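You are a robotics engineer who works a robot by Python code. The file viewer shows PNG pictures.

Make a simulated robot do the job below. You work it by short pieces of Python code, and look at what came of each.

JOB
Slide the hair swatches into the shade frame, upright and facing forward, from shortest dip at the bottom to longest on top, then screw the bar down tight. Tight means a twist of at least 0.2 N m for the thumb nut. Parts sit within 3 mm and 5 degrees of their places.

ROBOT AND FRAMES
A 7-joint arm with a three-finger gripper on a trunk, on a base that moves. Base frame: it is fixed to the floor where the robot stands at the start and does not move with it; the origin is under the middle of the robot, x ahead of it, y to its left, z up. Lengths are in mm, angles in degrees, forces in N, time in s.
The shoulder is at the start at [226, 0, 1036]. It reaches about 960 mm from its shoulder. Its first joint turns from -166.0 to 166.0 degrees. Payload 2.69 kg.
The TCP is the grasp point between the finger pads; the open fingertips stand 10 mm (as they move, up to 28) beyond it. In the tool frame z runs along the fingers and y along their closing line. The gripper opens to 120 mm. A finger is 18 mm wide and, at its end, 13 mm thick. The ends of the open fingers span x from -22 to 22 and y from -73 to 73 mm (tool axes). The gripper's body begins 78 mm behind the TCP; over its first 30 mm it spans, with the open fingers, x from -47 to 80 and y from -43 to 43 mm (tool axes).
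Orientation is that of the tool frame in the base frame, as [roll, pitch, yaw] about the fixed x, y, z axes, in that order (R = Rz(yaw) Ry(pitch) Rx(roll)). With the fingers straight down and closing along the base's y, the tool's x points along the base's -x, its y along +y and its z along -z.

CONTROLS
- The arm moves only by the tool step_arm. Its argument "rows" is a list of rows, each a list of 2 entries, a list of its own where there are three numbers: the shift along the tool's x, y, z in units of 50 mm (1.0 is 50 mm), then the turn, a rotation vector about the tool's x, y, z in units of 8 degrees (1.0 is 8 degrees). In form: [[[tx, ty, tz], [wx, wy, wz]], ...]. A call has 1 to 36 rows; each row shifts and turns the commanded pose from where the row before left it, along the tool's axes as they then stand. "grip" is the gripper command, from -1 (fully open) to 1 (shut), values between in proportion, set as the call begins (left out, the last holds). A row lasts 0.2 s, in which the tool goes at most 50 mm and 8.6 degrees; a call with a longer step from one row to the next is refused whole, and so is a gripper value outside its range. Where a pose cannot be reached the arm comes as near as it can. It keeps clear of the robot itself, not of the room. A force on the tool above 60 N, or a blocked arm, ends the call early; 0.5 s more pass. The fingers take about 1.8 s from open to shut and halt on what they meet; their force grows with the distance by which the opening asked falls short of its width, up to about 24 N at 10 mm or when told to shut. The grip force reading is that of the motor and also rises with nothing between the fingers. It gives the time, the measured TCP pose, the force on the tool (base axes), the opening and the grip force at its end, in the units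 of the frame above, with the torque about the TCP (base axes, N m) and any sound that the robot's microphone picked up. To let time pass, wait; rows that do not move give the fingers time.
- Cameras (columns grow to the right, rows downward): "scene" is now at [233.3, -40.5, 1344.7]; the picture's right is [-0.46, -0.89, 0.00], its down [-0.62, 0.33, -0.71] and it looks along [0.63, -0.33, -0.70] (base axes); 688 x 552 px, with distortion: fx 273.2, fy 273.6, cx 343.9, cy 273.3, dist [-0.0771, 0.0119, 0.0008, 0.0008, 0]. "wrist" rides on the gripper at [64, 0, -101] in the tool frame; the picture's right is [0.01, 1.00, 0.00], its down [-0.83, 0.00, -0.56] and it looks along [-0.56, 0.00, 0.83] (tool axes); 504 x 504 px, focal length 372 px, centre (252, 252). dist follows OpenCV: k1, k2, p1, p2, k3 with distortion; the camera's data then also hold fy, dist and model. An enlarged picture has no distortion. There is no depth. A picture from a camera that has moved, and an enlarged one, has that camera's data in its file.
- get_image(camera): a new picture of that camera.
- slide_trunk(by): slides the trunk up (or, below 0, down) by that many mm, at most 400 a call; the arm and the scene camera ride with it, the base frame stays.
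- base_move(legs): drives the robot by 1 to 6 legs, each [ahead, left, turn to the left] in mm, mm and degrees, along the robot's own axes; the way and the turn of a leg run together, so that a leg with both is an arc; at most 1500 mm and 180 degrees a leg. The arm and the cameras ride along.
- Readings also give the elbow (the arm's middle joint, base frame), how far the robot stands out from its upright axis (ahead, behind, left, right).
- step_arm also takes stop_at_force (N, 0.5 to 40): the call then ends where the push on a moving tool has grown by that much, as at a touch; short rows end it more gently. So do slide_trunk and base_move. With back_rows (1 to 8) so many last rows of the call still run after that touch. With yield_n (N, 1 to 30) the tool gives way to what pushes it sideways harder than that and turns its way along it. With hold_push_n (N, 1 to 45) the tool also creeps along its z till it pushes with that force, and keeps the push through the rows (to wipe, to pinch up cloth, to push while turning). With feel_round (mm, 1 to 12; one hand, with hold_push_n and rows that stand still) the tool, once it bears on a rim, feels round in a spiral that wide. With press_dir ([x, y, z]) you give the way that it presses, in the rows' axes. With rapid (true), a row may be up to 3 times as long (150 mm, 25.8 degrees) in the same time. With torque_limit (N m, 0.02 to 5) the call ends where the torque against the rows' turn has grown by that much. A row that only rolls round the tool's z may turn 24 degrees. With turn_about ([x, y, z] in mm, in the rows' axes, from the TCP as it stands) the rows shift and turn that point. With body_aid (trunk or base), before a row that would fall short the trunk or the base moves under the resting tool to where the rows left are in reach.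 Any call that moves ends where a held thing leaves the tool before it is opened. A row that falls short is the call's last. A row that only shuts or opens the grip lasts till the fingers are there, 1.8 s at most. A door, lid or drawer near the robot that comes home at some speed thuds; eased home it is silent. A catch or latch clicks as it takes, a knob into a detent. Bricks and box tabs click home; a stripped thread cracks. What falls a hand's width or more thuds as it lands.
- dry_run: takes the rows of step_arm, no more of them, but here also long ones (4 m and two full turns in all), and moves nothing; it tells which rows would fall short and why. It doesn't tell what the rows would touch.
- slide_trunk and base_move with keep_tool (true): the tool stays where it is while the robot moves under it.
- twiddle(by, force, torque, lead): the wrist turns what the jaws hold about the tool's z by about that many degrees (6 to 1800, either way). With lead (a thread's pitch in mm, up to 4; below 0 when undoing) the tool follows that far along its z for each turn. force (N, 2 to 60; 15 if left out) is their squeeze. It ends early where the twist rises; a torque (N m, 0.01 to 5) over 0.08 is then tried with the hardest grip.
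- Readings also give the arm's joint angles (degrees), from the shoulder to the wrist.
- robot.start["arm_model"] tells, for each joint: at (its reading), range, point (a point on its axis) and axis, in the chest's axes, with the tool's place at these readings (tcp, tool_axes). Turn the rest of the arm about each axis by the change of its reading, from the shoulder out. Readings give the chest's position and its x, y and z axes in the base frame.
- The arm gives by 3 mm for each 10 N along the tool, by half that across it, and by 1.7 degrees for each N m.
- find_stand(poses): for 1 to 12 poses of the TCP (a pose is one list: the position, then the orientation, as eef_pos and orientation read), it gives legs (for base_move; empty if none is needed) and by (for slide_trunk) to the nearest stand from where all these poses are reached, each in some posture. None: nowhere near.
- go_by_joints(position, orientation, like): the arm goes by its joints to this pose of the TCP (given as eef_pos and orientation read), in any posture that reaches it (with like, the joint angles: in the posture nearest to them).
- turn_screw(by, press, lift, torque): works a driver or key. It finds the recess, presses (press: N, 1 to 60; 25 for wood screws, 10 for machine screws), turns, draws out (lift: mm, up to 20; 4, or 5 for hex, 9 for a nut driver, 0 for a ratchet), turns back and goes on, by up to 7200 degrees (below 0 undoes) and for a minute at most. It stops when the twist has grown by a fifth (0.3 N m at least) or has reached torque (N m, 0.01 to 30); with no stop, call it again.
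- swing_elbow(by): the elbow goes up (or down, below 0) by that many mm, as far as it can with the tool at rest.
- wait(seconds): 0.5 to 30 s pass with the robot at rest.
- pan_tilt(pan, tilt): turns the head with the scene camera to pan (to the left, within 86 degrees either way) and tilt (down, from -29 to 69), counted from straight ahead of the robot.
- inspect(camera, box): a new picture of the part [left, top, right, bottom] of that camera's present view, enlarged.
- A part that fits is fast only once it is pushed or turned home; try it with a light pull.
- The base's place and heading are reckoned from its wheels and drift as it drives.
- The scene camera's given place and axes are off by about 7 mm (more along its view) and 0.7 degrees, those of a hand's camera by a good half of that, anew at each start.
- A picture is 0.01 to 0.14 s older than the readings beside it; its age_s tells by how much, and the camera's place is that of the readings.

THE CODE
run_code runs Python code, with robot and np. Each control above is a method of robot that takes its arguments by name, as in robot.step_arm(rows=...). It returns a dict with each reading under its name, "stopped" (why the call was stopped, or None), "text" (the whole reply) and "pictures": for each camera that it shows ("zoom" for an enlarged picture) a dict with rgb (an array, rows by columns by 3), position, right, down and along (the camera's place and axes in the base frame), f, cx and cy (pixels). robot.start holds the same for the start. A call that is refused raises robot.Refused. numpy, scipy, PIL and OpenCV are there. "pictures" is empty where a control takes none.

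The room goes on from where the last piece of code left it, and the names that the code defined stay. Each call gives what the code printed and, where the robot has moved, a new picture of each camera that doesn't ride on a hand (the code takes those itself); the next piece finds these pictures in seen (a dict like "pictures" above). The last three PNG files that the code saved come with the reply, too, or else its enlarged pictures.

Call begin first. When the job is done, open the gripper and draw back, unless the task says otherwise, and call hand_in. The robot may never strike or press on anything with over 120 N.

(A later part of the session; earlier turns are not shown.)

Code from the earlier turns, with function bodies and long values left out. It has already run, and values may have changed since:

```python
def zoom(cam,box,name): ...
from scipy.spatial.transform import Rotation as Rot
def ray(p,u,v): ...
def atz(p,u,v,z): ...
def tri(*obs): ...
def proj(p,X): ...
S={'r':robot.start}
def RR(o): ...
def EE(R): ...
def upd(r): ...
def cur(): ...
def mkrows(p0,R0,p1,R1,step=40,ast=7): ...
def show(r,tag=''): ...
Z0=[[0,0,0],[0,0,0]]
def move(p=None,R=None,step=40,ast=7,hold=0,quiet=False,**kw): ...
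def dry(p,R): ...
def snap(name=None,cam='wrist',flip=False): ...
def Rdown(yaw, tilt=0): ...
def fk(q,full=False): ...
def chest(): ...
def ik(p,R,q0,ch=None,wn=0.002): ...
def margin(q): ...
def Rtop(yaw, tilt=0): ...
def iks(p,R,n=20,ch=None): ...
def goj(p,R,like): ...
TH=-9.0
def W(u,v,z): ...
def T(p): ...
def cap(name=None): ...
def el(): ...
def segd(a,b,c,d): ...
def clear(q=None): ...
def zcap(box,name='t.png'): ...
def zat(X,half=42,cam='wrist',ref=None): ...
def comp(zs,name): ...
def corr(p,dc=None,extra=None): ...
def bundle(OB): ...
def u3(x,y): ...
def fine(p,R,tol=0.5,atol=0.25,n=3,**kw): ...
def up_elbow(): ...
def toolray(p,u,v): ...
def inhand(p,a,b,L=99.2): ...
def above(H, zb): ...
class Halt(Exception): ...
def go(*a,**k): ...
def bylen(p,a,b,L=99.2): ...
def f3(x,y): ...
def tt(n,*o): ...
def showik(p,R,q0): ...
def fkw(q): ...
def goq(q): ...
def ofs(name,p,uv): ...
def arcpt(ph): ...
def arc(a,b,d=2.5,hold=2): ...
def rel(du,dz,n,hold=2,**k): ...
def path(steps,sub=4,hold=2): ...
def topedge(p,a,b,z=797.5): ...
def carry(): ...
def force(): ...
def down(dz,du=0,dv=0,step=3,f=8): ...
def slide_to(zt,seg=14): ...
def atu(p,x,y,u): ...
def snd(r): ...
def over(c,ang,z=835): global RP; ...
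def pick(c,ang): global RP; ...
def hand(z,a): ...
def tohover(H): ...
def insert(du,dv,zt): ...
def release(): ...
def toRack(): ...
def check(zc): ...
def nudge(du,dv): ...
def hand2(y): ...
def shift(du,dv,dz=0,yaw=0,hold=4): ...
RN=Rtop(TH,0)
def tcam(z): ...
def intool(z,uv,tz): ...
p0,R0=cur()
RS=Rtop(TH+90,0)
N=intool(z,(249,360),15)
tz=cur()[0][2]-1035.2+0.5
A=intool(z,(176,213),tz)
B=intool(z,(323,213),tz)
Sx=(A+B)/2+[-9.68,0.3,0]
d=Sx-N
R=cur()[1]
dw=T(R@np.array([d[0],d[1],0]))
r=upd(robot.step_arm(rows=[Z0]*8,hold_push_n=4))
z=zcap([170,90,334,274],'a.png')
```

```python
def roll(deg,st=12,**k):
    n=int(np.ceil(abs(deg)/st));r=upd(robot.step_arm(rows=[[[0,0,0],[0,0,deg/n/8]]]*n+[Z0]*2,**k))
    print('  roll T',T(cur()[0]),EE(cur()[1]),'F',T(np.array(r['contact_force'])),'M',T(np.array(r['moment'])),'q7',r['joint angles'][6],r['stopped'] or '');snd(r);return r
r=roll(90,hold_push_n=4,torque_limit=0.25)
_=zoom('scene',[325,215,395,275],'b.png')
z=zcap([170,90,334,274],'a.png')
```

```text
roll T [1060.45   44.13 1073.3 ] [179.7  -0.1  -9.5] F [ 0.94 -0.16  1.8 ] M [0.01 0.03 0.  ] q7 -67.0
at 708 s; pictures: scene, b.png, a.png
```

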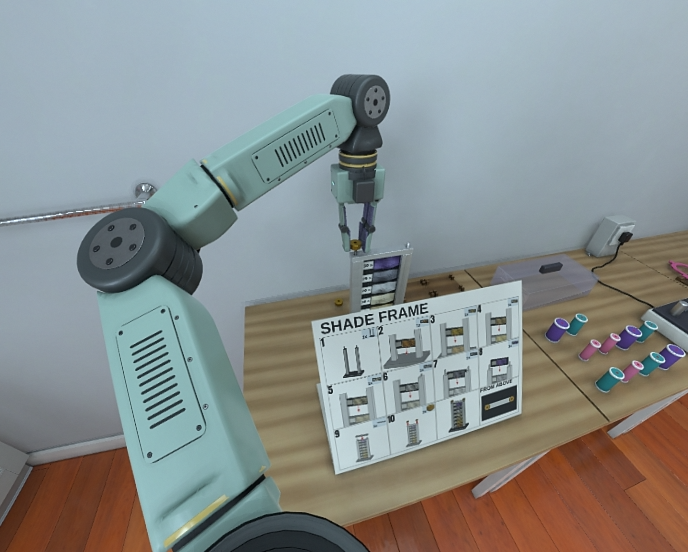

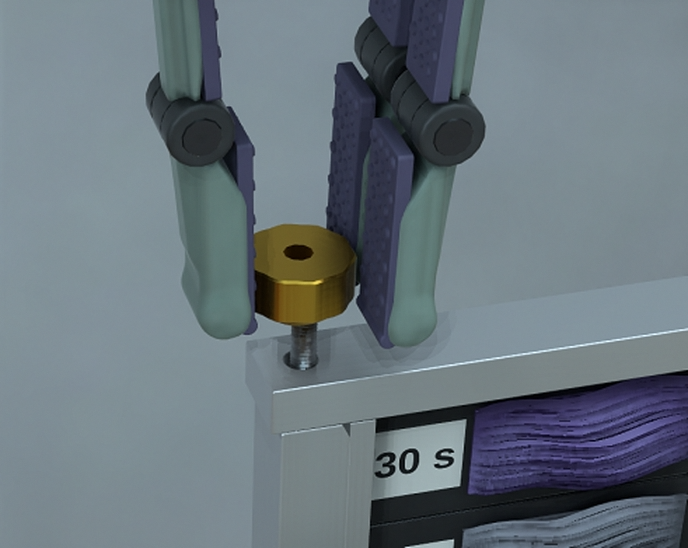

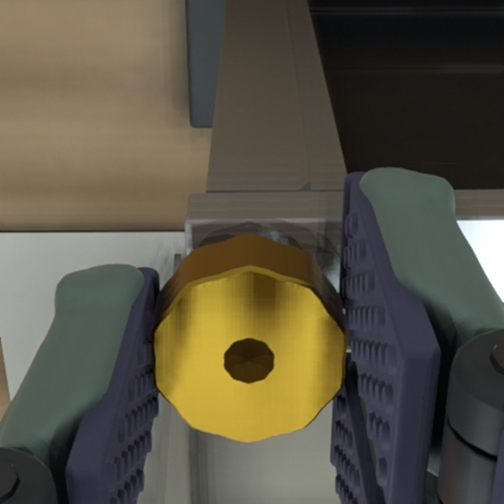

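```python
R=cur()[1]
r=upd(robot.step_arm(rows=[[list(map(float,R.T@W(0,-0.25,0)/50)),[0,0,0]]]*4+[Z0]*6,hold_push_n=5));show(r);print(T(cur()[0]),r.get('mean force'))
_=zoom('scene',[335,225,379,265],'c.png')
r=roll(90,hold_push_n=5,torque_limit=0.25)
_=zoom('scene',[325,215,395,275],'b.png')
z=zcap([170,90,334,274],'a.png')
```

```text
t 710.4 pos [1053.3, -122.9, 1073.3] ori [179.7, -0.1, -9.5] F [1.4, -1.0, 4.3] M [-0.02, 0.01, 0.0] w 24.8 gf 23.4 
[1059.56   43.39 1073.3 ] [0.29, -0.13, 4.71]
  roll T [1059.44   42.86 1073.3 ] [179.7  -0.1 -99.2] F [-1.14  0.83  3.6 ] M [0.06 0.02 0.03] q7 20.6
at 713 s; pictures: scene, c.png, b.png, a.png
```

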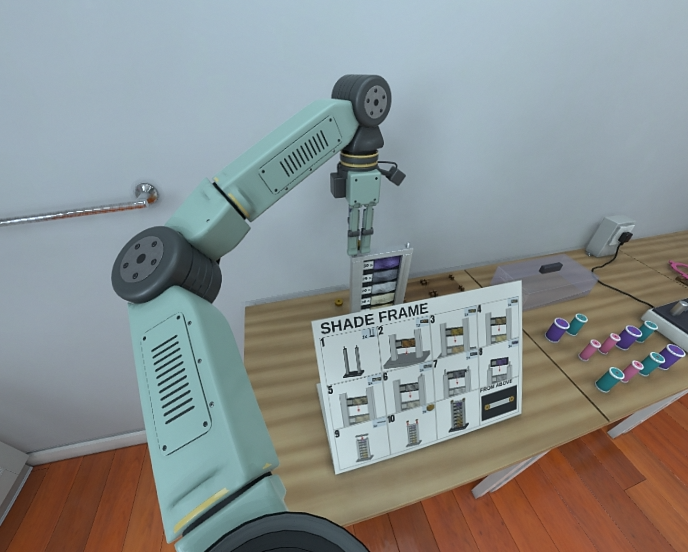

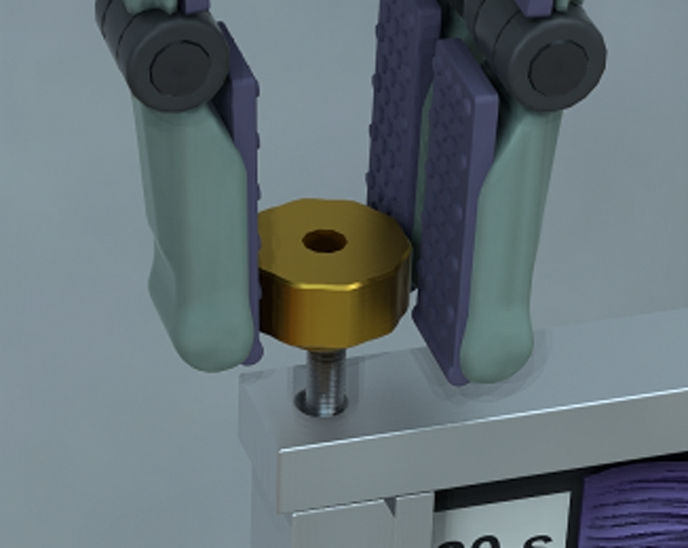

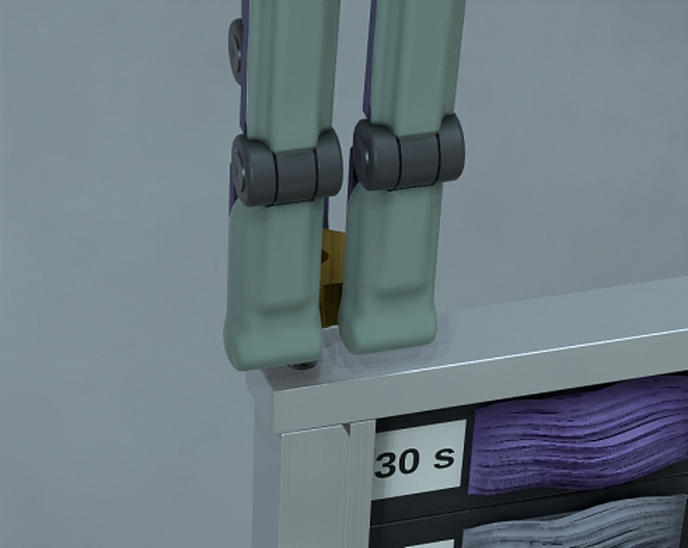

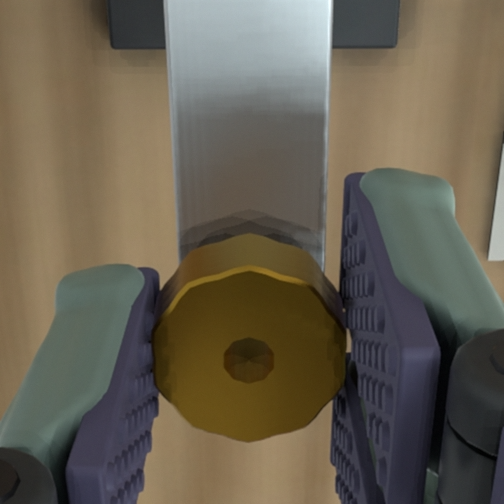

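```python
r=roll(140,hold_push_n=5,torque_limit=0.25)
_=zoom('scene',[335,225,379,265],'b.png')
def pulltest(d=4):
    R=cur()[1];row=[list(map(float,R.T@W(0,0,d/10)/50)),[0,0,0]]
    r=upd(robot.step_arm(rows=[row]*10+[Z0]*3));print('  pull T',T(cur()[0]),'F',r.get('mean force'),r['stopped'] or '')
pulltest(3.2)
_=zoom('scene',[335,225,379,265],'c.png')
z=zcap([170,90,334,274],'a.png')
```

```text
roll T [1061.86   41.62 1065.1 ] [-179.8    0.2  120.4] F [ 0.75 -2.21  3.3 ] M [-0.02 -0.06  0.02] q7 160.4 
  pull T [1061.96   41.64 1065.1 ] F [-1.32, -2.6, -2.67]
at 719 s; pictures: scene, b.png, c.png, a.png
```

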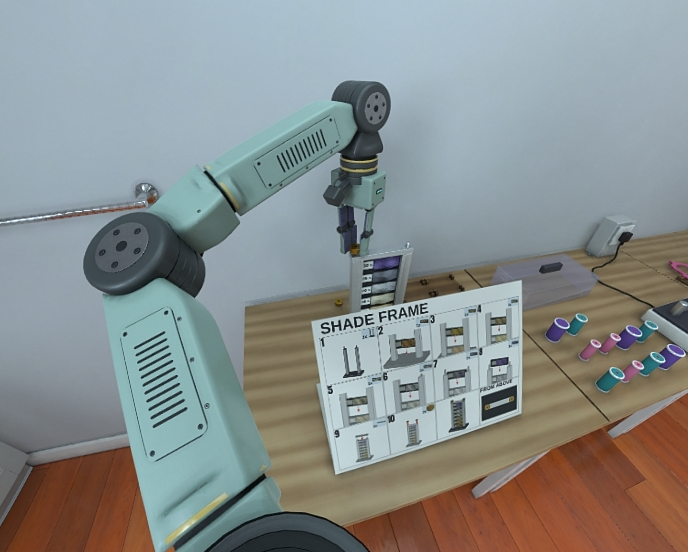

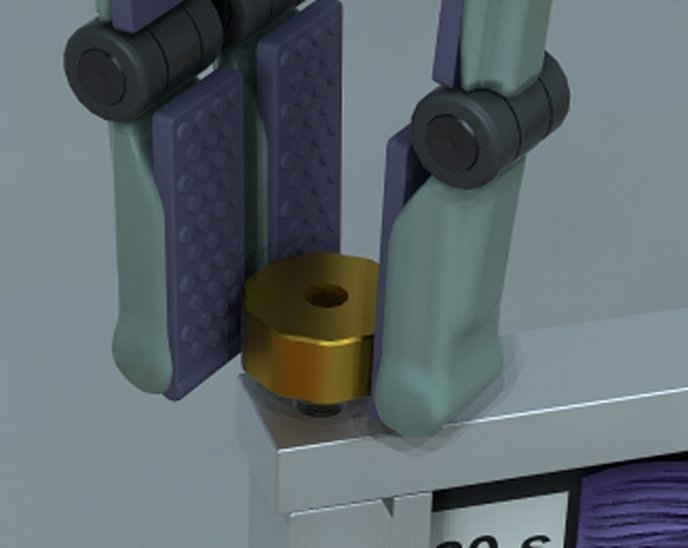

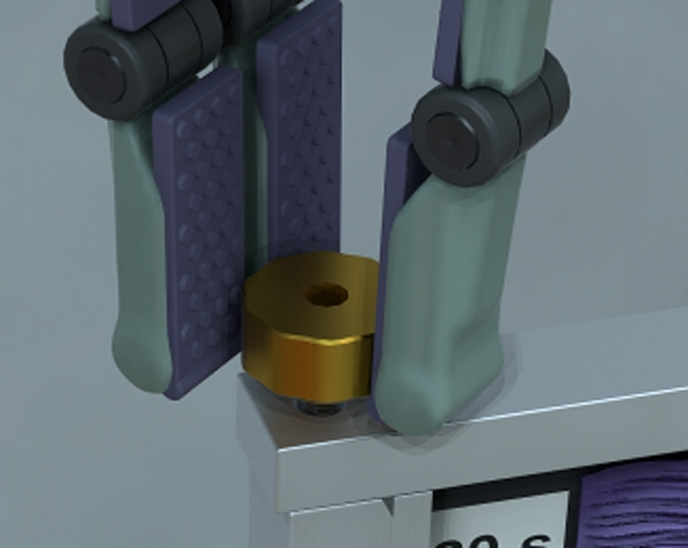

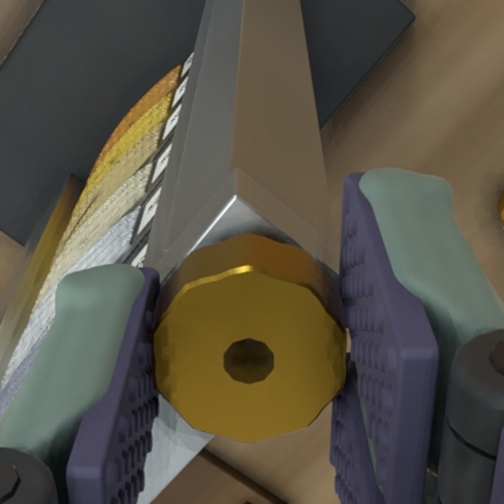

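```python
shift(-0.1,-0.4,-0.9,hold=2);show(S['r'])
r=upd(robot.step_arm(rows=[Z0,Z0],grip=0.4));show(r)
shift(0,0,2.5,hold=1)
r=roll(-220,st=20)
z=zcap([170,90,334,274],'a.png')
_=zoom('scene',[335,225,379,265],'b.png')
```

```text
[1061.96   41.64 1065.1 ] [-179.7    0.   120.5]
 t 719.3 pos [1055.4, -125.0, 1065.1] ori [-179.7, 0.0, 120.5] F [-1.4, -1.4, -0.2] M [-0.08, -0.02, 0.01] w 24.8 gf 23.6 
 t 720.3 pos [1056.3, -123.2, 1063.6] ori [180.0, -0.2, 120.9] F [0.4, -0.4, -0.1] M [-0.03, -0.02, -0.03] w 36.0 gf 0.1 
[1061.24   42.34 1068.  ] [180.   -0.2 120.9]
  roll T [1059.67   43.3  1066.9 ] [179.8   0.3 -19. ] F [-0.03  0.2  -0.8 ] M [-0.03 -0.02  0.  ] q7 -54.3
at 724 s; pictures: scene, a.png, b.png
```

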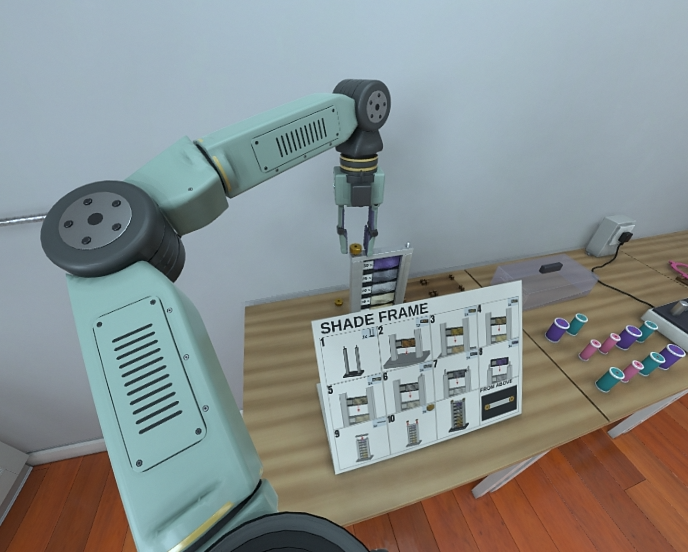

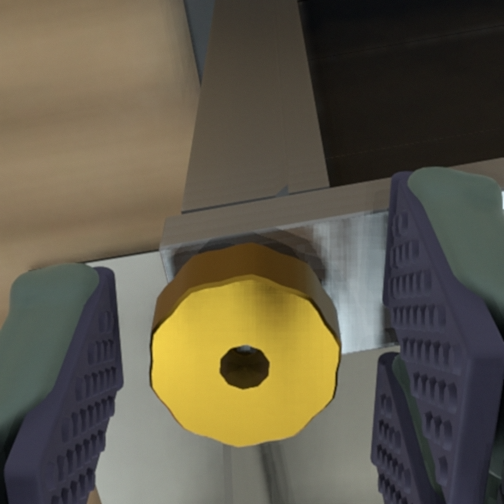

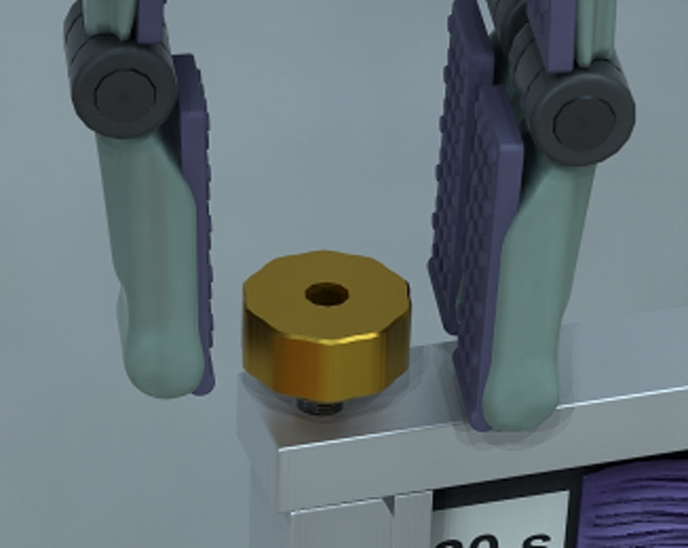

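```python
N2=intool(z,(245,367),17.5);print(N2)
d=N2-np.array([-0.7,0.0,0]);dw=T(cur()[1]@np.array([d[0],d[1],0]));print(dw)
shift(dw[0],dw[1],0,hold=2)
r=upd(robot.twiddle(by=1500,force=15,torque=0.3,lead=1.0));print(r['text'])
z=zcap([170,90,334,274],'a.png')
_=zoom('scene',[335,225,379,265],'b.png')
```

```text
[-2.96 -0.48 17.5 ]
[-2.14  0.87  0.01]
[1059.31   45.57 1066.1 ] [179.7   0.1 -19.2]
time: 791.4
eef_pos: [1054.2, -122.1, 1062.9]
orientation: [-179.9, 1.2, 129.7]
contact_force: [-0.5, 0.8, 0.1]
mean force: [-0.44, -0.39, 0.09]
moment: [0.01, 0.02, 0.01]
grip_width: 38.9
finger_force: 0.1
joint angles: [-24.4, 103.4, 63.8, 88.1, 76.5, 114.9, 150.8]
elbow: [959.9, 187.7, 1135.6]
trunk travel left (down, up): [-611.0, 2.0]
robot x, y, heading: [393.6, 170.3, -9.5]
stands out: [745.0, 306.0, 306.0, 306.0]
chest position: [518.9, 148.8, 1034.5]
chest axes: [[0.986, -0.167, 0.0], [0.167, 0.986, 0.0], [0.0, 0.0, 1.0]]
head pan, tilt: [-14.9, 38.0]
fingers rolled: 1290.0
strokes: 8
at 791 s; pictures: scene, a.png, b.png
```

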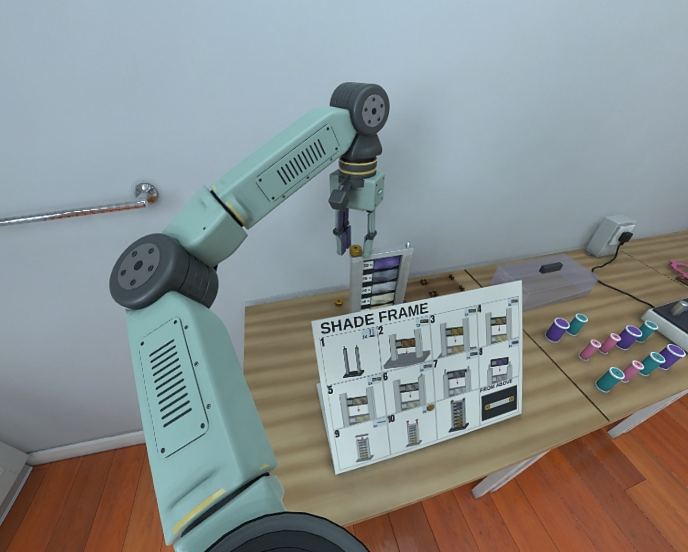

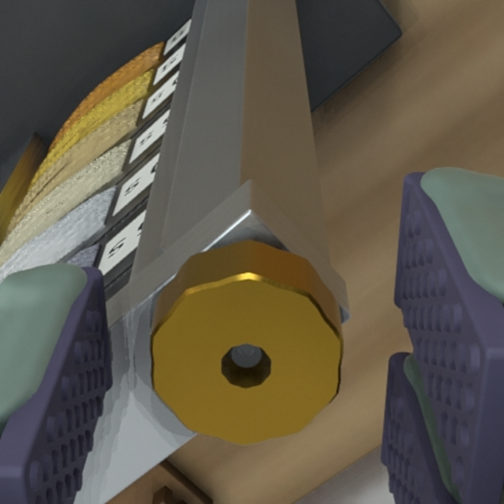

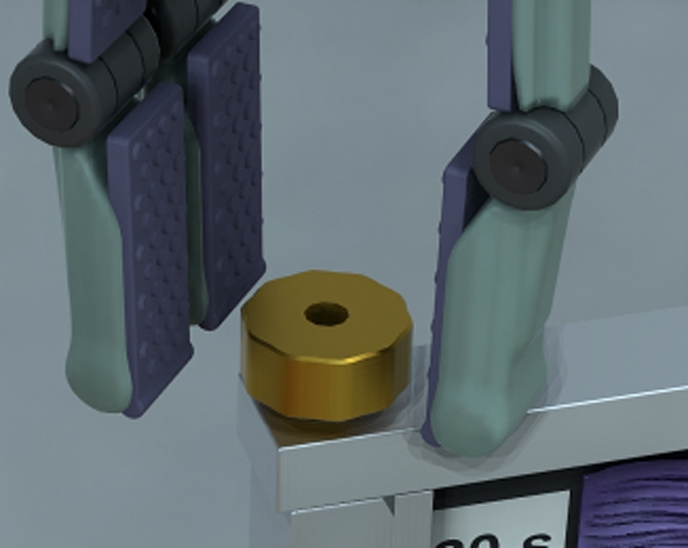

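```python
print({k:v for k,v in r.items() if k in('stopped',)},r.keys())
upd(robot.swing_elbow(by=100));el()
r=roll(-150,st=20)
p0,R0=cur();yw=EE(R0)[2]
go(W(1060.2,43.6,1063.5),Rtop(yw,0),hold=4);print(T(cur()[0]),EE(cur()[1]));el()
z=zcap([170,90,334,274],'a.png')
_=zoom('scene',[335,225,379,265],'b.png')
```

```text
{'stopped': None} dict_keys(['stopped', 'text', 'time', 'eef_pos', 'orientation', 'contact_force', 'mean force', 'moment', 'grip_width', 'finger_force', 'joint angles', 'elbow', 'trunk travel left (down, up)', 'robot x, y, heading', 'stands out', 'chest position', 'chest axes', 'head pan, tilt', 'fingers rolled', 'strokes', 'pictures'])
q [-30.8, 123.5, 83.1, 87.9, 56.8, 96.0, 159.4] elbow [ 863.52  344.63 1235.4 ]
  roll T [1060.76   43.47 1063.4 ] [-179.6   -0.8  -79.9] F [0.43 0.47 0.6 ] M [ 0.02  0.03 -0.01] q7 5.1 
[1058.93   43.49 1063.9 ] [-179.7   -0.1  -79.9]
q [-28.7, 115.9, 76.1, 87.6, 64.2, 103.4, 5.1] elbow [ 886.48  347.96 1196.5 ]
at 796 s; pictures: scene, a.png, b.png
```

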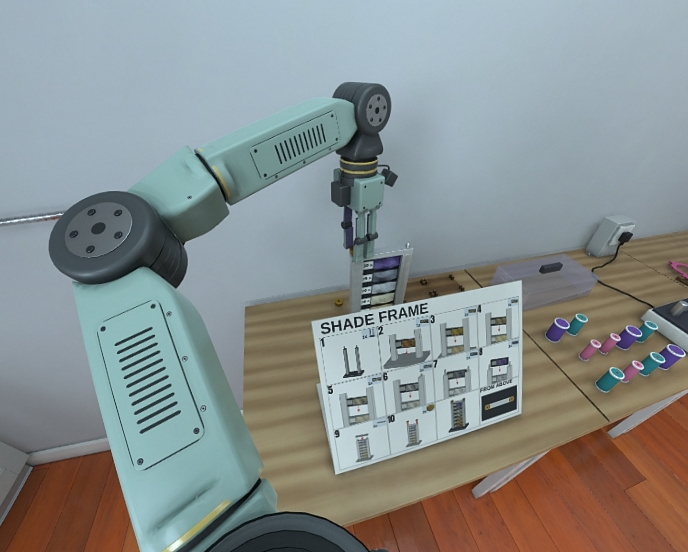

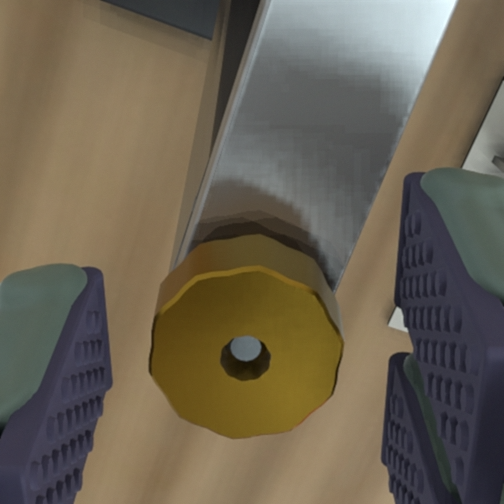

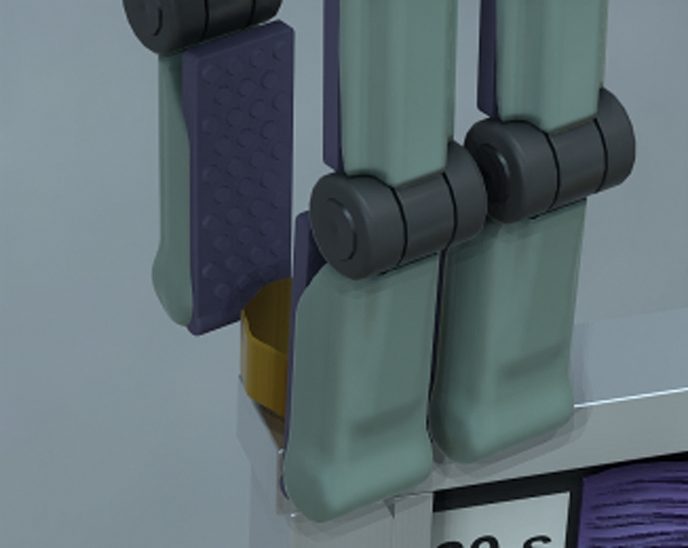

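```python
N2=intool(z,(246,359),17.5);print(N2)
d=N2-np.array([-0.7,0.0,0]);dw=T(cur()[1]@np.array([d[0],d[1],0]));print(dw)
shift(dw[0]*0.7,dw[1]*0.7,0,hold=2)
r=upd(robot.twiddle(by=540,force=15,torque=0.3,lead=1.0));print(r['text'],r['stopped'])
z=zcap([170,90,334,274],'a.png')
_=zoom('scene',[335,225,379,265],'b.png')
```

```text
[-1.74 -0.35 17.5 ]
[-0.01  1.1   0.  ]
[1059.91   44.35 1062.6 ] [-179.7   -0.1  -79.9]
time: 812.1
eef_pos: [1052.9, -122.9, 1062.4]
orientation: [-179.8, -0.1, 143.9]
contact_force: [0.7, -0.3, 0.0]
mean force: [-0.12, 0.01, 0.07]
moment: [0.01, 0.03, 0.02]
grip_width: 38.9
finger_force: 0.1
joint angles: [-24.0, 104.1, 64.7, 87.1, 75.5, 115.1, 137.0]
elbow: [958.1, 185.4, 1136.0]
trunk travel left (down, up): [-612.0, 1.0]
robot x, y, heading: [393.6, 170.3, -9.5]
stands out: [749.0, 306.0, 306.0, 306.0]
chest position: [518.7, 149.1, 1034.6]
chest axes: [[0.986, -0.167, 0.0], [0.167, 0.986, 0.0], [0.0, 0.0, 1.0]]
head pan, tilt: [-14.9, 38.0]
fingers rolled: 110.0
strokes: 3
stopped: it turns too hard, or the strokes slip, at about 0.21 N m it turns too hard, or the strokes slip, at about 0.21 N m
at 812 s; pictures: scene, a.png, b.png
```

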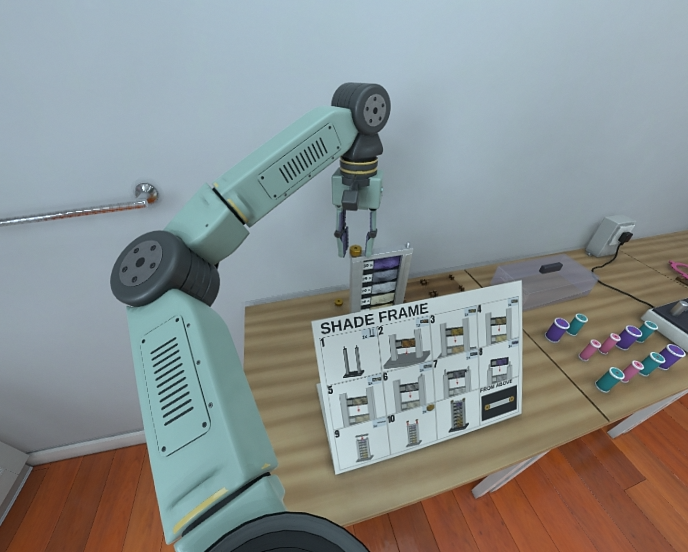

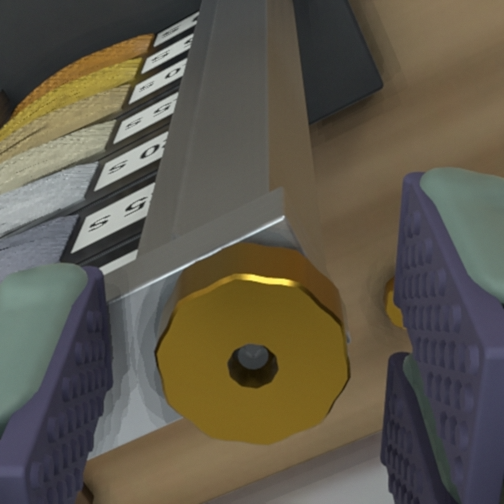

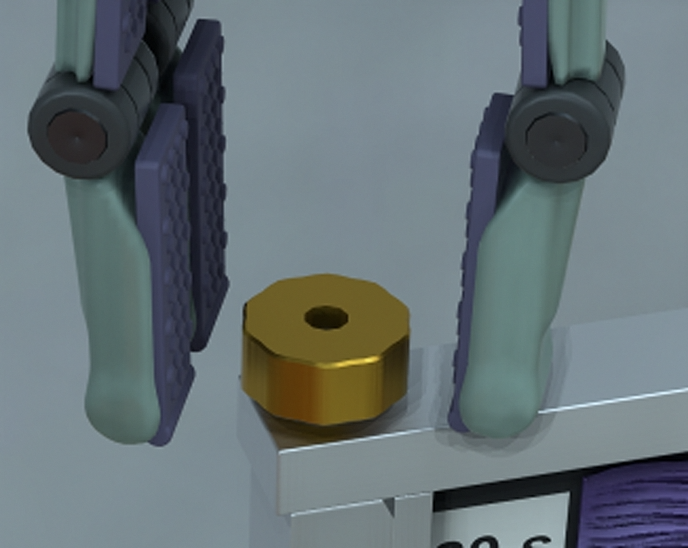

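```python
upd(robot.swing_elbow(by=100))
r=roll(-200,st=20)
p0,R0=cur();yw=EE(R0)[2]
go(W(1060.0,43.6,1062.5),Rtop(yw,0),hold=4);print(T(cur()[0]),EE(cur()[1]));el()
z=zcap([170,90,334,274],'a.png')
_=zoom('scene',[335,225,379,265],'b.png')
```

```text
roll T [1058.83   42.87 1062.2 ] [179.8   0.2 -15.9] F [-0.3  -0.05  0.6 ] M [-0.04  0.   -0.02] q7 -58.5 
[1061.2    45.16 1062.4 ] [-179.8    0.   -15.9]
q [-28.7, 116.8, 77.4, 87.1, 63.3, 102.7, -58.1] elbow [ 884.54  348.06 1204.3 ]
at 817 s; pictures: scene, a.png, b.png
```

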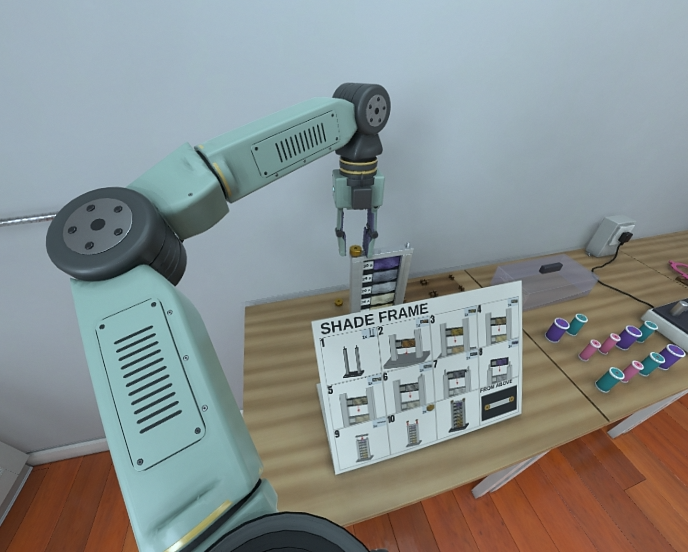

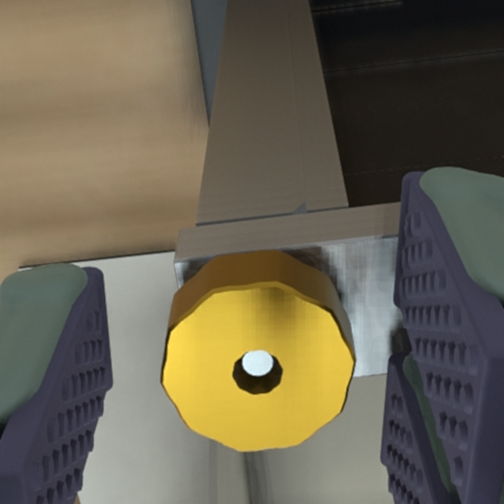

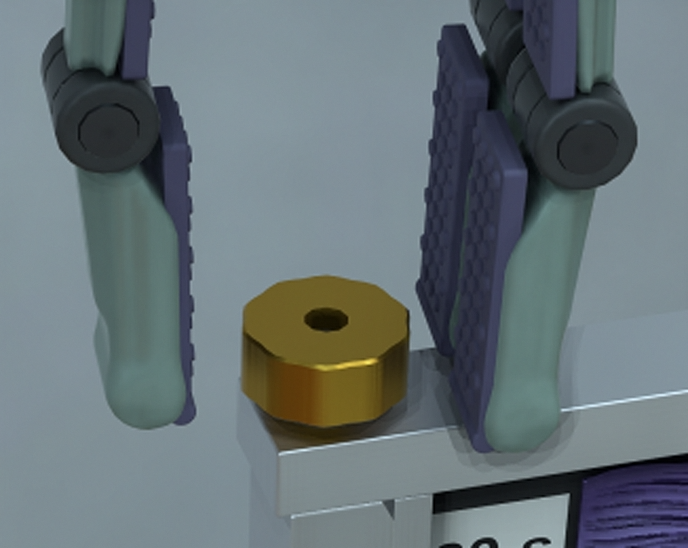

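```python
def centre(z,uv,tz=17.0,g=0.85):
    N2=intool(z,uv,tz);d=N2-np.array([-0.7,0.0,0]);dw=T(cur()[1]@np.array([d[0],d[1],0]));print('nut in tool',N2,'move',dw)
    shift(dw[0]*g,dw[1]*g,0,hold=3)
centre(z,(258,372))
r=upd(robot.step_arm(rows=[Z0,Z0,Z0],grip=1));show(r)
zA=zcap([170,90,334,274],'t.png')
def tighten(lim=0.32,nmax=12,st=4):
    for i in range(nmax):
        r=upd(robot.step_arm(rows=[[[0,0,0],[0,0,st/2/8]]]*2+[Z0]*2))
        print(i,'yaw',r['orientation'][2],'Mz',r['moment'][2],'F',r['contact_force'],'w',r['grip_width'],r['stopped'] or '');snd(r)
        if r['moment'][2]>lim or r['stopped']: break
tighten(nmax=5)
zB=zcap([170,90,334,274],'t.png');comp([zA,zB],'a.png')
_=zoom('scene',[335,225,379,265],'b.png')
```

```text
nut in tool [-3.43  1.26 17.  ] move [-2.86 -0.92 -0.  ]
[1058.76   42.65 1063.  ] [-179.8    0.   -15.9]
 t 818.9 pos [1052.6, -123.3, 1063.0] ori [-179.8, 0.0, -15.9] F [0.7, 1.3, 0.5] M [0.01, 0.0, 0.0] w 25.7 gf 24.1 
0 yaw -19.8 Mz 0.04 F [1.7, 2.0, 0.4] w 25.4 
1 yaw -23.6 Mz 0.15 F [4.1, 0.4, -0.1] w 24.8 
2 yaw -27.6 Mz 0.09 F [3.1, 1.6, -0.2] w 24.8 
3 yaw -31.6 Mz 0.08 F [2.2, -0.6, 0.3] w 24.8 
4 yaw -35.5 Mz 0.12 F [2.3, 1.7, -0.1] w 24.8
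at 823 s; pictures: scene, t.png, a.png, b.png
```

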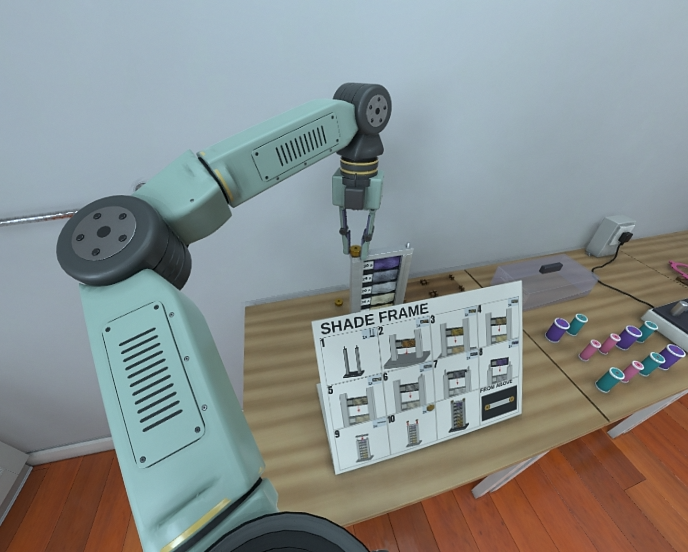

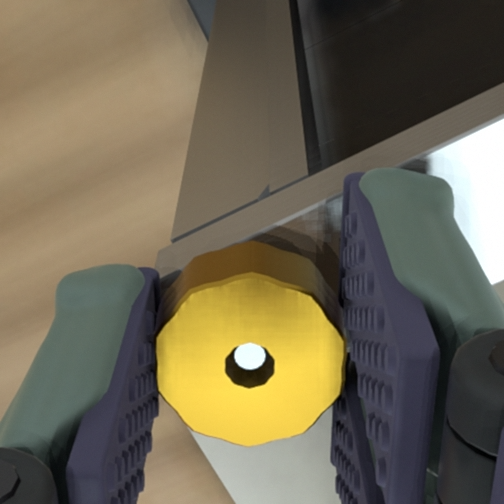

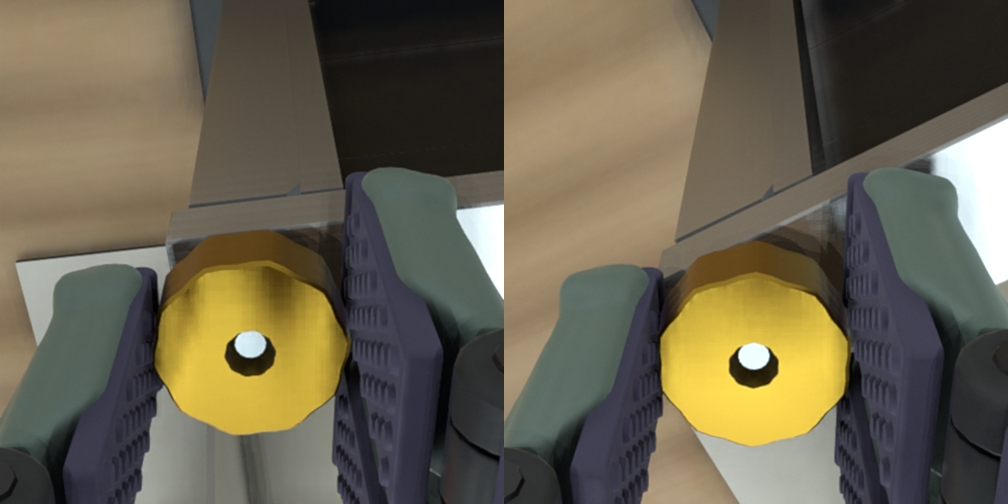

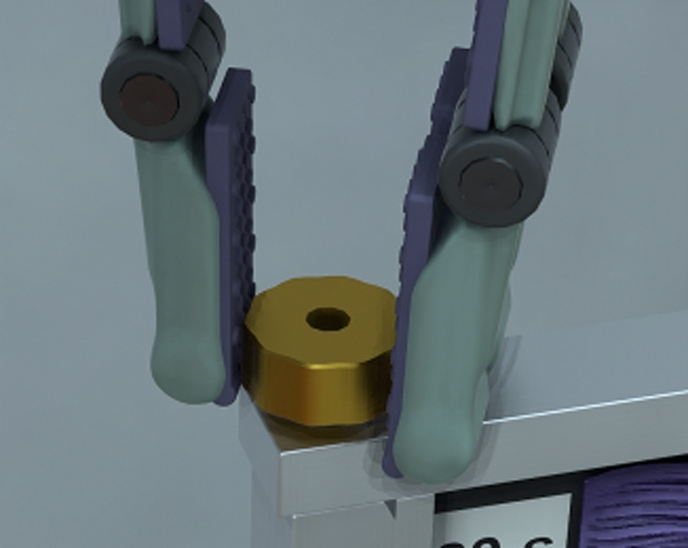

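```python
tighten(nmax=14,st=5)
zB=zcap([170,90,334,274],'a.png');el()
_=zoom('scene',[335,225,379,265],'b.png')
```

```text
0 yaw -40.3 Mz 0.11 F [3.0, 0.7, -1.0] w 24.8 
1 yaw -45.7 Mz 0.14 F [2.8, 0.0, -0.6] w 24.8 
2 yaw -50.5 Mz 0.11 F [3.6, 0.6, 0.5] w 24.8 
3 yaw -55.3 Mz 0.12 F [3.5, 0.2, 0.5] w 24.8 
4 yaw -60.4 Mz 0.19 F [3.3, 1.6, 0.2] w 24.8 
5 yaw -65.3 Mz 0.15 F [3.5, 1.1, -0.3] w 24.8 
6 yaw -70.5 Mz 0.15 F [3.7, 1.1, -0.3] w 24.8 
7 yaw -75.4 Mz 0.15 F [4.2, 1.7, 0.0] w 24.8 
8 yaw -80.4 Mz 0.12 F [3.8, 1.4, 0.3] w 24.8 
9 yaw -85.5 Mz 0.14 F [4.8, 0.5, -0.5] w 24.8 
10 yaw -90.4 Mz 0.12 F [4.3, -0.3, 0.6] w 24.8 
11 yaw -95.5 Mz 0.12 F [3.0, -0.7, 0.1] w 24.8 
12 yaw -100.5 Mz 0.12 F [3.4, -1.6, -0.6] w 24.8 
13 yaw -105.6 Mz 0.19 F [3.2, -1.3, -0.3] w 24.8 
q [-26.5, 109.9, 70.6, 87.3, 69.9, 109.2, 28.2] elbow [ 904.44  342.   1167.2 ]
at 836 s; pictures: scene, a.png, b.png
```

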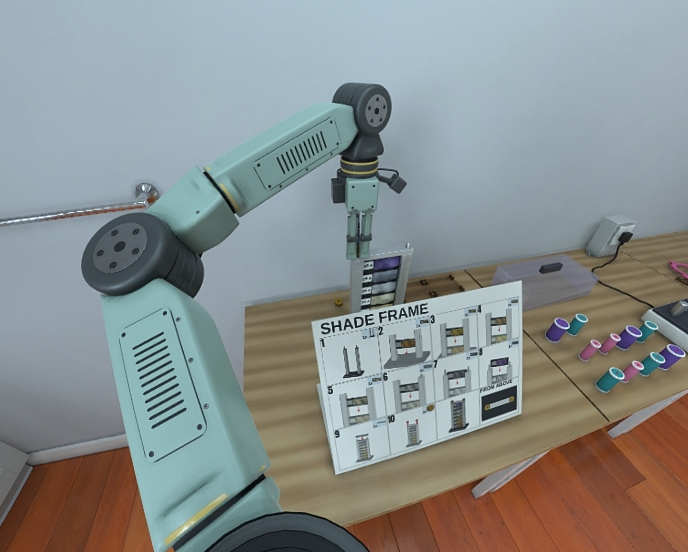

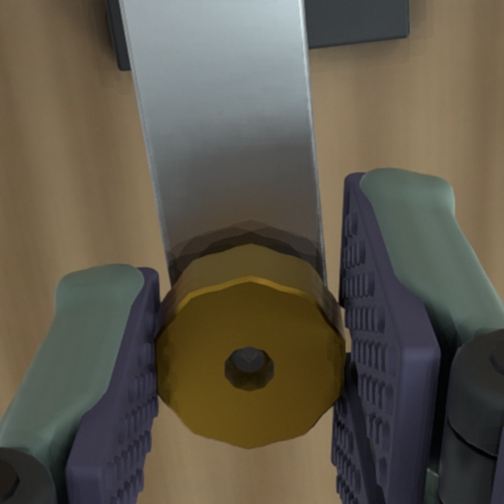

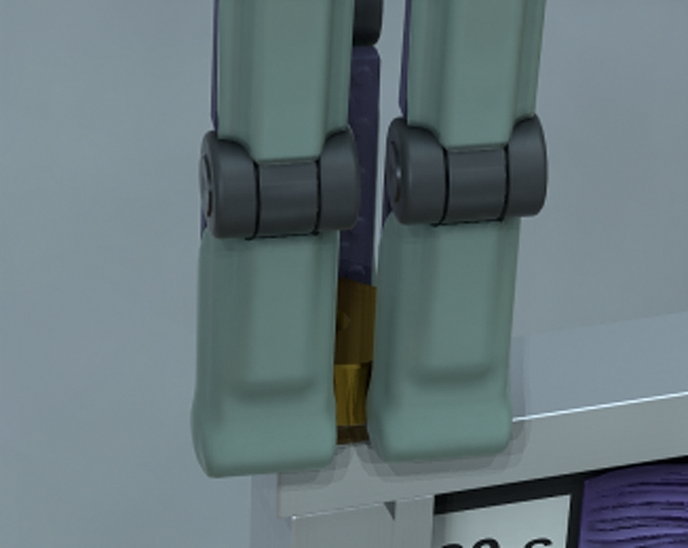

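```python
def tighten(lim=0.32,nmax=12,st=8):
    for i in range(nmax):
        if S['r']['joint angles'][6]+st>168: print('q7 limit');break
        F=np.array(S['r'].get('mean force',S['r']['contact_force']),float);c=np.where(np.abs(F)>1.0,0.15*F,0)
        R=cur()[1];sh=list(map(float,R.T@c/50/2))
        r=upd(robot.step_arm(rows=[[sh,[0,0,st/2/8]]]*2+[Z0]*3))
        print(i,'yaw',r['orientation'][2],'Mz',r['moment'][2],'F',r['mean force'],'w',r['grip_width'],'z',r['eef_pos'][2],r['stopped'] or '');snd(r)
        if r['moment'][2]>lim or r['stopped']: break
tighten(nmax=16,st=8)
zB=zcap([170,90,334,274],'a.png');el()
_=zoom('scene',[335,225,379,265],'b.png')
```

```text
0 yaw -113.8 Mz 0.15 F [2.74, -0.91, 0.32] w 24.8 z 1061.6 
1 yaw -121.7 Mz 0.13 F [3.7, -0.85, -0.08] w 24.8 z 1061.7 
2 yaw -129.8 Mz 0.12 F [3.03, -1.58, 0.04] w 24.8 z 1063.6 
3 yaw -137.8 Mz 0.16 F [-1.59, -1.88, -0.22] w 24.8 z 1063.9 
4 yaw -145.6 Mz 0.14 F [-2.49, -1.25, 0.57] w 24.8 z 1062.5 
5 yaw -153.7 Mz 0.09 F [-2.68, 1.15, 0.08] w 24.8 z 1062.4 
6 yaw -161.7 Mz 0.12 F [0.45, 2.15, -0.25] w 24.8 z 1062.4 
7 yaw -169.9 Mz 0.09 F [0.14, 0.24, 0.28] w 24.8 z 1062.4 
8 yaw -177.7 Mz 0.14 F [-0.21, 0.17, 0.11] w 24.8 z 1062.4 
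9 yaw 174.3 Mz 0.11 F [-0.23, -0.02, 0.22] w 24.8 z 1062.4 
10 yaw 166.4 Mz 0.1 F [0.51, -0.24, -0.13] w 24.8 z 1062.4 
11 yaw 158.3 Mz 0.09 F [-0.48, -1.34, 0.07] w 24.8 z 1062.4 
12 yaw 150.4 Mz 0.14 F [-0.94, 0.04, -0.09] w 24.8 z 1062.3 
13 yaw 142.3 Mz 0.11 F [-1.04, 0.8, 0.2] w 24.8 z 1062.2 
14 yaw 134.3 Mz 0.19 F [0.58, 2.75, 0.12] w 24.8 z 1062.2 
15 yaw 126.4 Mz 0.08 F [0.78, -0.42, -0.04] w 24.8 z 1063.8 
q [-25.6, 108.0, 68.6, 87.0, 71.9, 111.5, 155.6] elbow [ 908.76  337.72 1155.4 ]
at 854 s; pictures: scene, a.png, b.png
```

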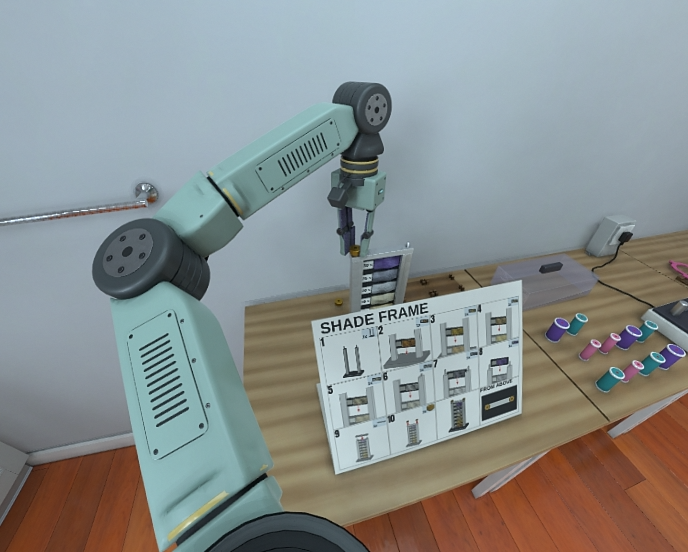

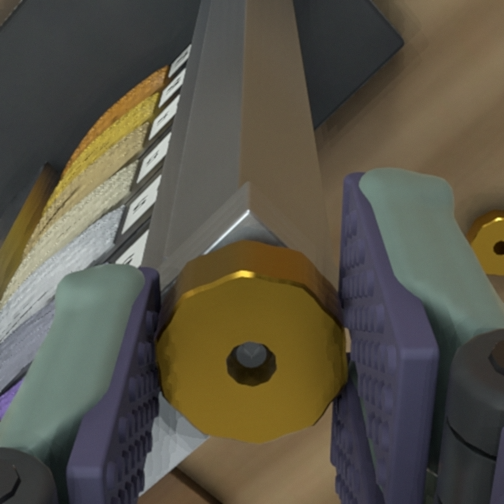

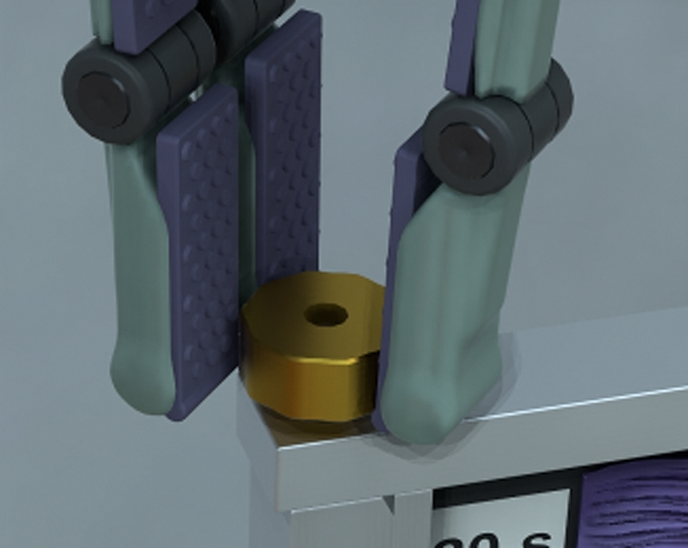

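```python
r=upd(robot.step_arm(rows=[Z0,Z0],grip=0.3));show(r);print(r['text'])
zA=zcap([208,180,292,264],'t.png')
p0,R0=cur();go(p0+[0,0,35],R0,step=12)
r=roll(-100,st=20)
zs1=zoom('scene',[342,232,372,262],'a.png')
zs2=zoom('scene',[324,288,354,318],'b.png')
print(EE(cur()[1]));el()
```

```text
t 854.9 pos [1052.0, -122.2, 1062.5] ori [179.8, -0.2, 126.0] F [0.5, 0.1, -0.2] M [0.01, 0.02, 0.03] w 41.9 gf 0.0 
time: 854.9
eef_pos: [1052.0, -122.2, 1062.5]
orientation: [179.8, -0.2, 126.0]
contact_force: [0.5, 0.1, -0.2]
mean force: [0.34, -0.42, -0.04]
moment: [0.01, 0.02, 0.03]
grip_width: 41.9
finger_force: 0.0
joint angles: [-25.6, 107.9, 68.5, 87.2, 71.9, 111.6, 156.0]
elbow: [950.5, 193.1, 1156.9]
joints allow a turn about the tool's z of: [10.0, -330.0]
trunk travel left (down, up): [-612.0, 1.0]
robot x, y, heading: [393.6, 170.3, -9.5]
stands out: [746.0, 306.0, 306.0, 306.0]
chest position: [518.9, 148.3, 1033.8]
chest axes: [[0.986, -0.1669, 0.0], [0.1669, 0.986, 0.0], [0.0, 0.0, 1.0]]
head pan, tilt: [-14.9, 38.0]
  roll T [1058.52   43.53 1098.1 ] [-180.     0.  -133.9] F [ 0.58 -1.12 -0.1 ] M [ 0.02 -0.01  0.  ] q7 61.0 
[-180.     0.  -133.9]
q [-27.4, 119.0, 75.5, 82.7, 61.8, 106.1, 61.0] elbow [ 879.6   337.05 1215.6 ]
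at 858 s; pictures: scene, t.png, a.png, b.png
```

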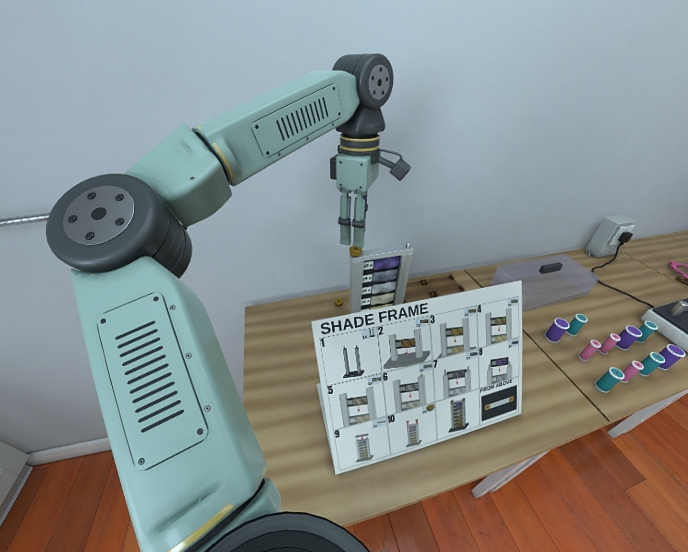

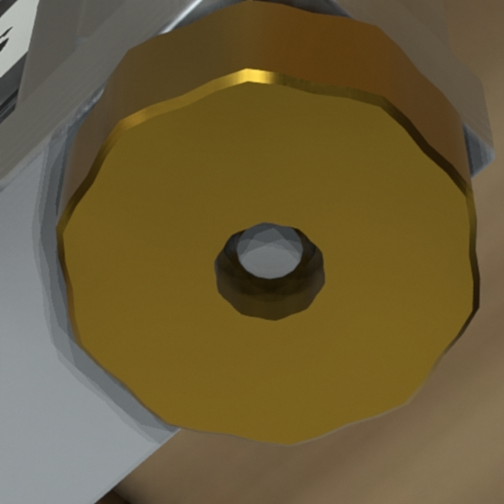

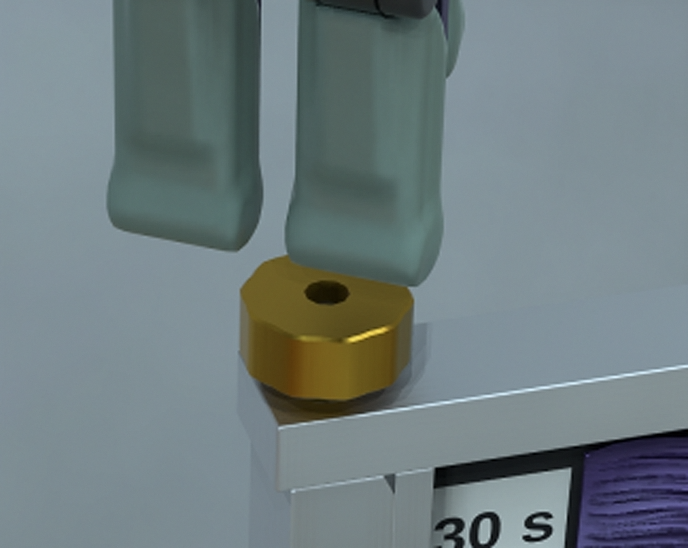

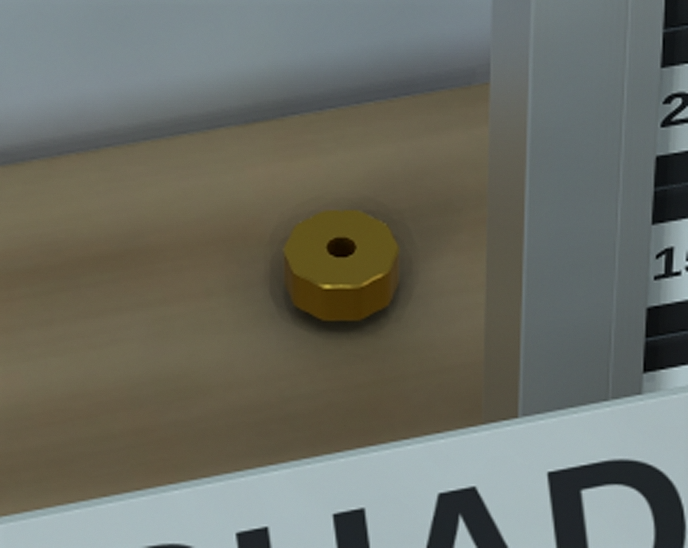

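```python
def Rside(head,tilt):
    R=Rtop(TH+head+90,0)
    return R@Rot.from_euler('x',tilt,degrees=True).as_matrix()
for s_ in(90,-90): print(s_,T(Rside(-70,s_)[:,2]),T(Rside(-70,s_)[:,0]))
go(W(1075,170,1100),Rtop(TH+20,0),grip=-1,hold=1);el()
sg=90 if T(Rside(-70,90)[:,2])[1]<0 else -90
print(dry(W(1070,150,1038),Rside(-70,sg)))
q,e=ik(W(1070,150,1038),Rside(-70,sg),S['r']['joint angles'],wn=0.02);print(q,e,clear(q))
```

```text
90 [-0.34  0.94 -0.  ] [0.94 0.34 0.  ]
-90 [ 0.34 -0.94 -0.  ] [0.94 0.34 0.  ]
q [-44.8, 120.5, 74.8, 86.1, 59.3, 104.7, -70.4] elbow [ 832.66  417.39 1225.3 ]
every row is in reach
[-70.67  53.74  63.19 118.97  62.45  51.56 -50.56] 0.016357601610993106 {'board': (227, 144), 'postR': (450, 224), 'postL': (342, 115)}
at 862 s; pictures: scene
```

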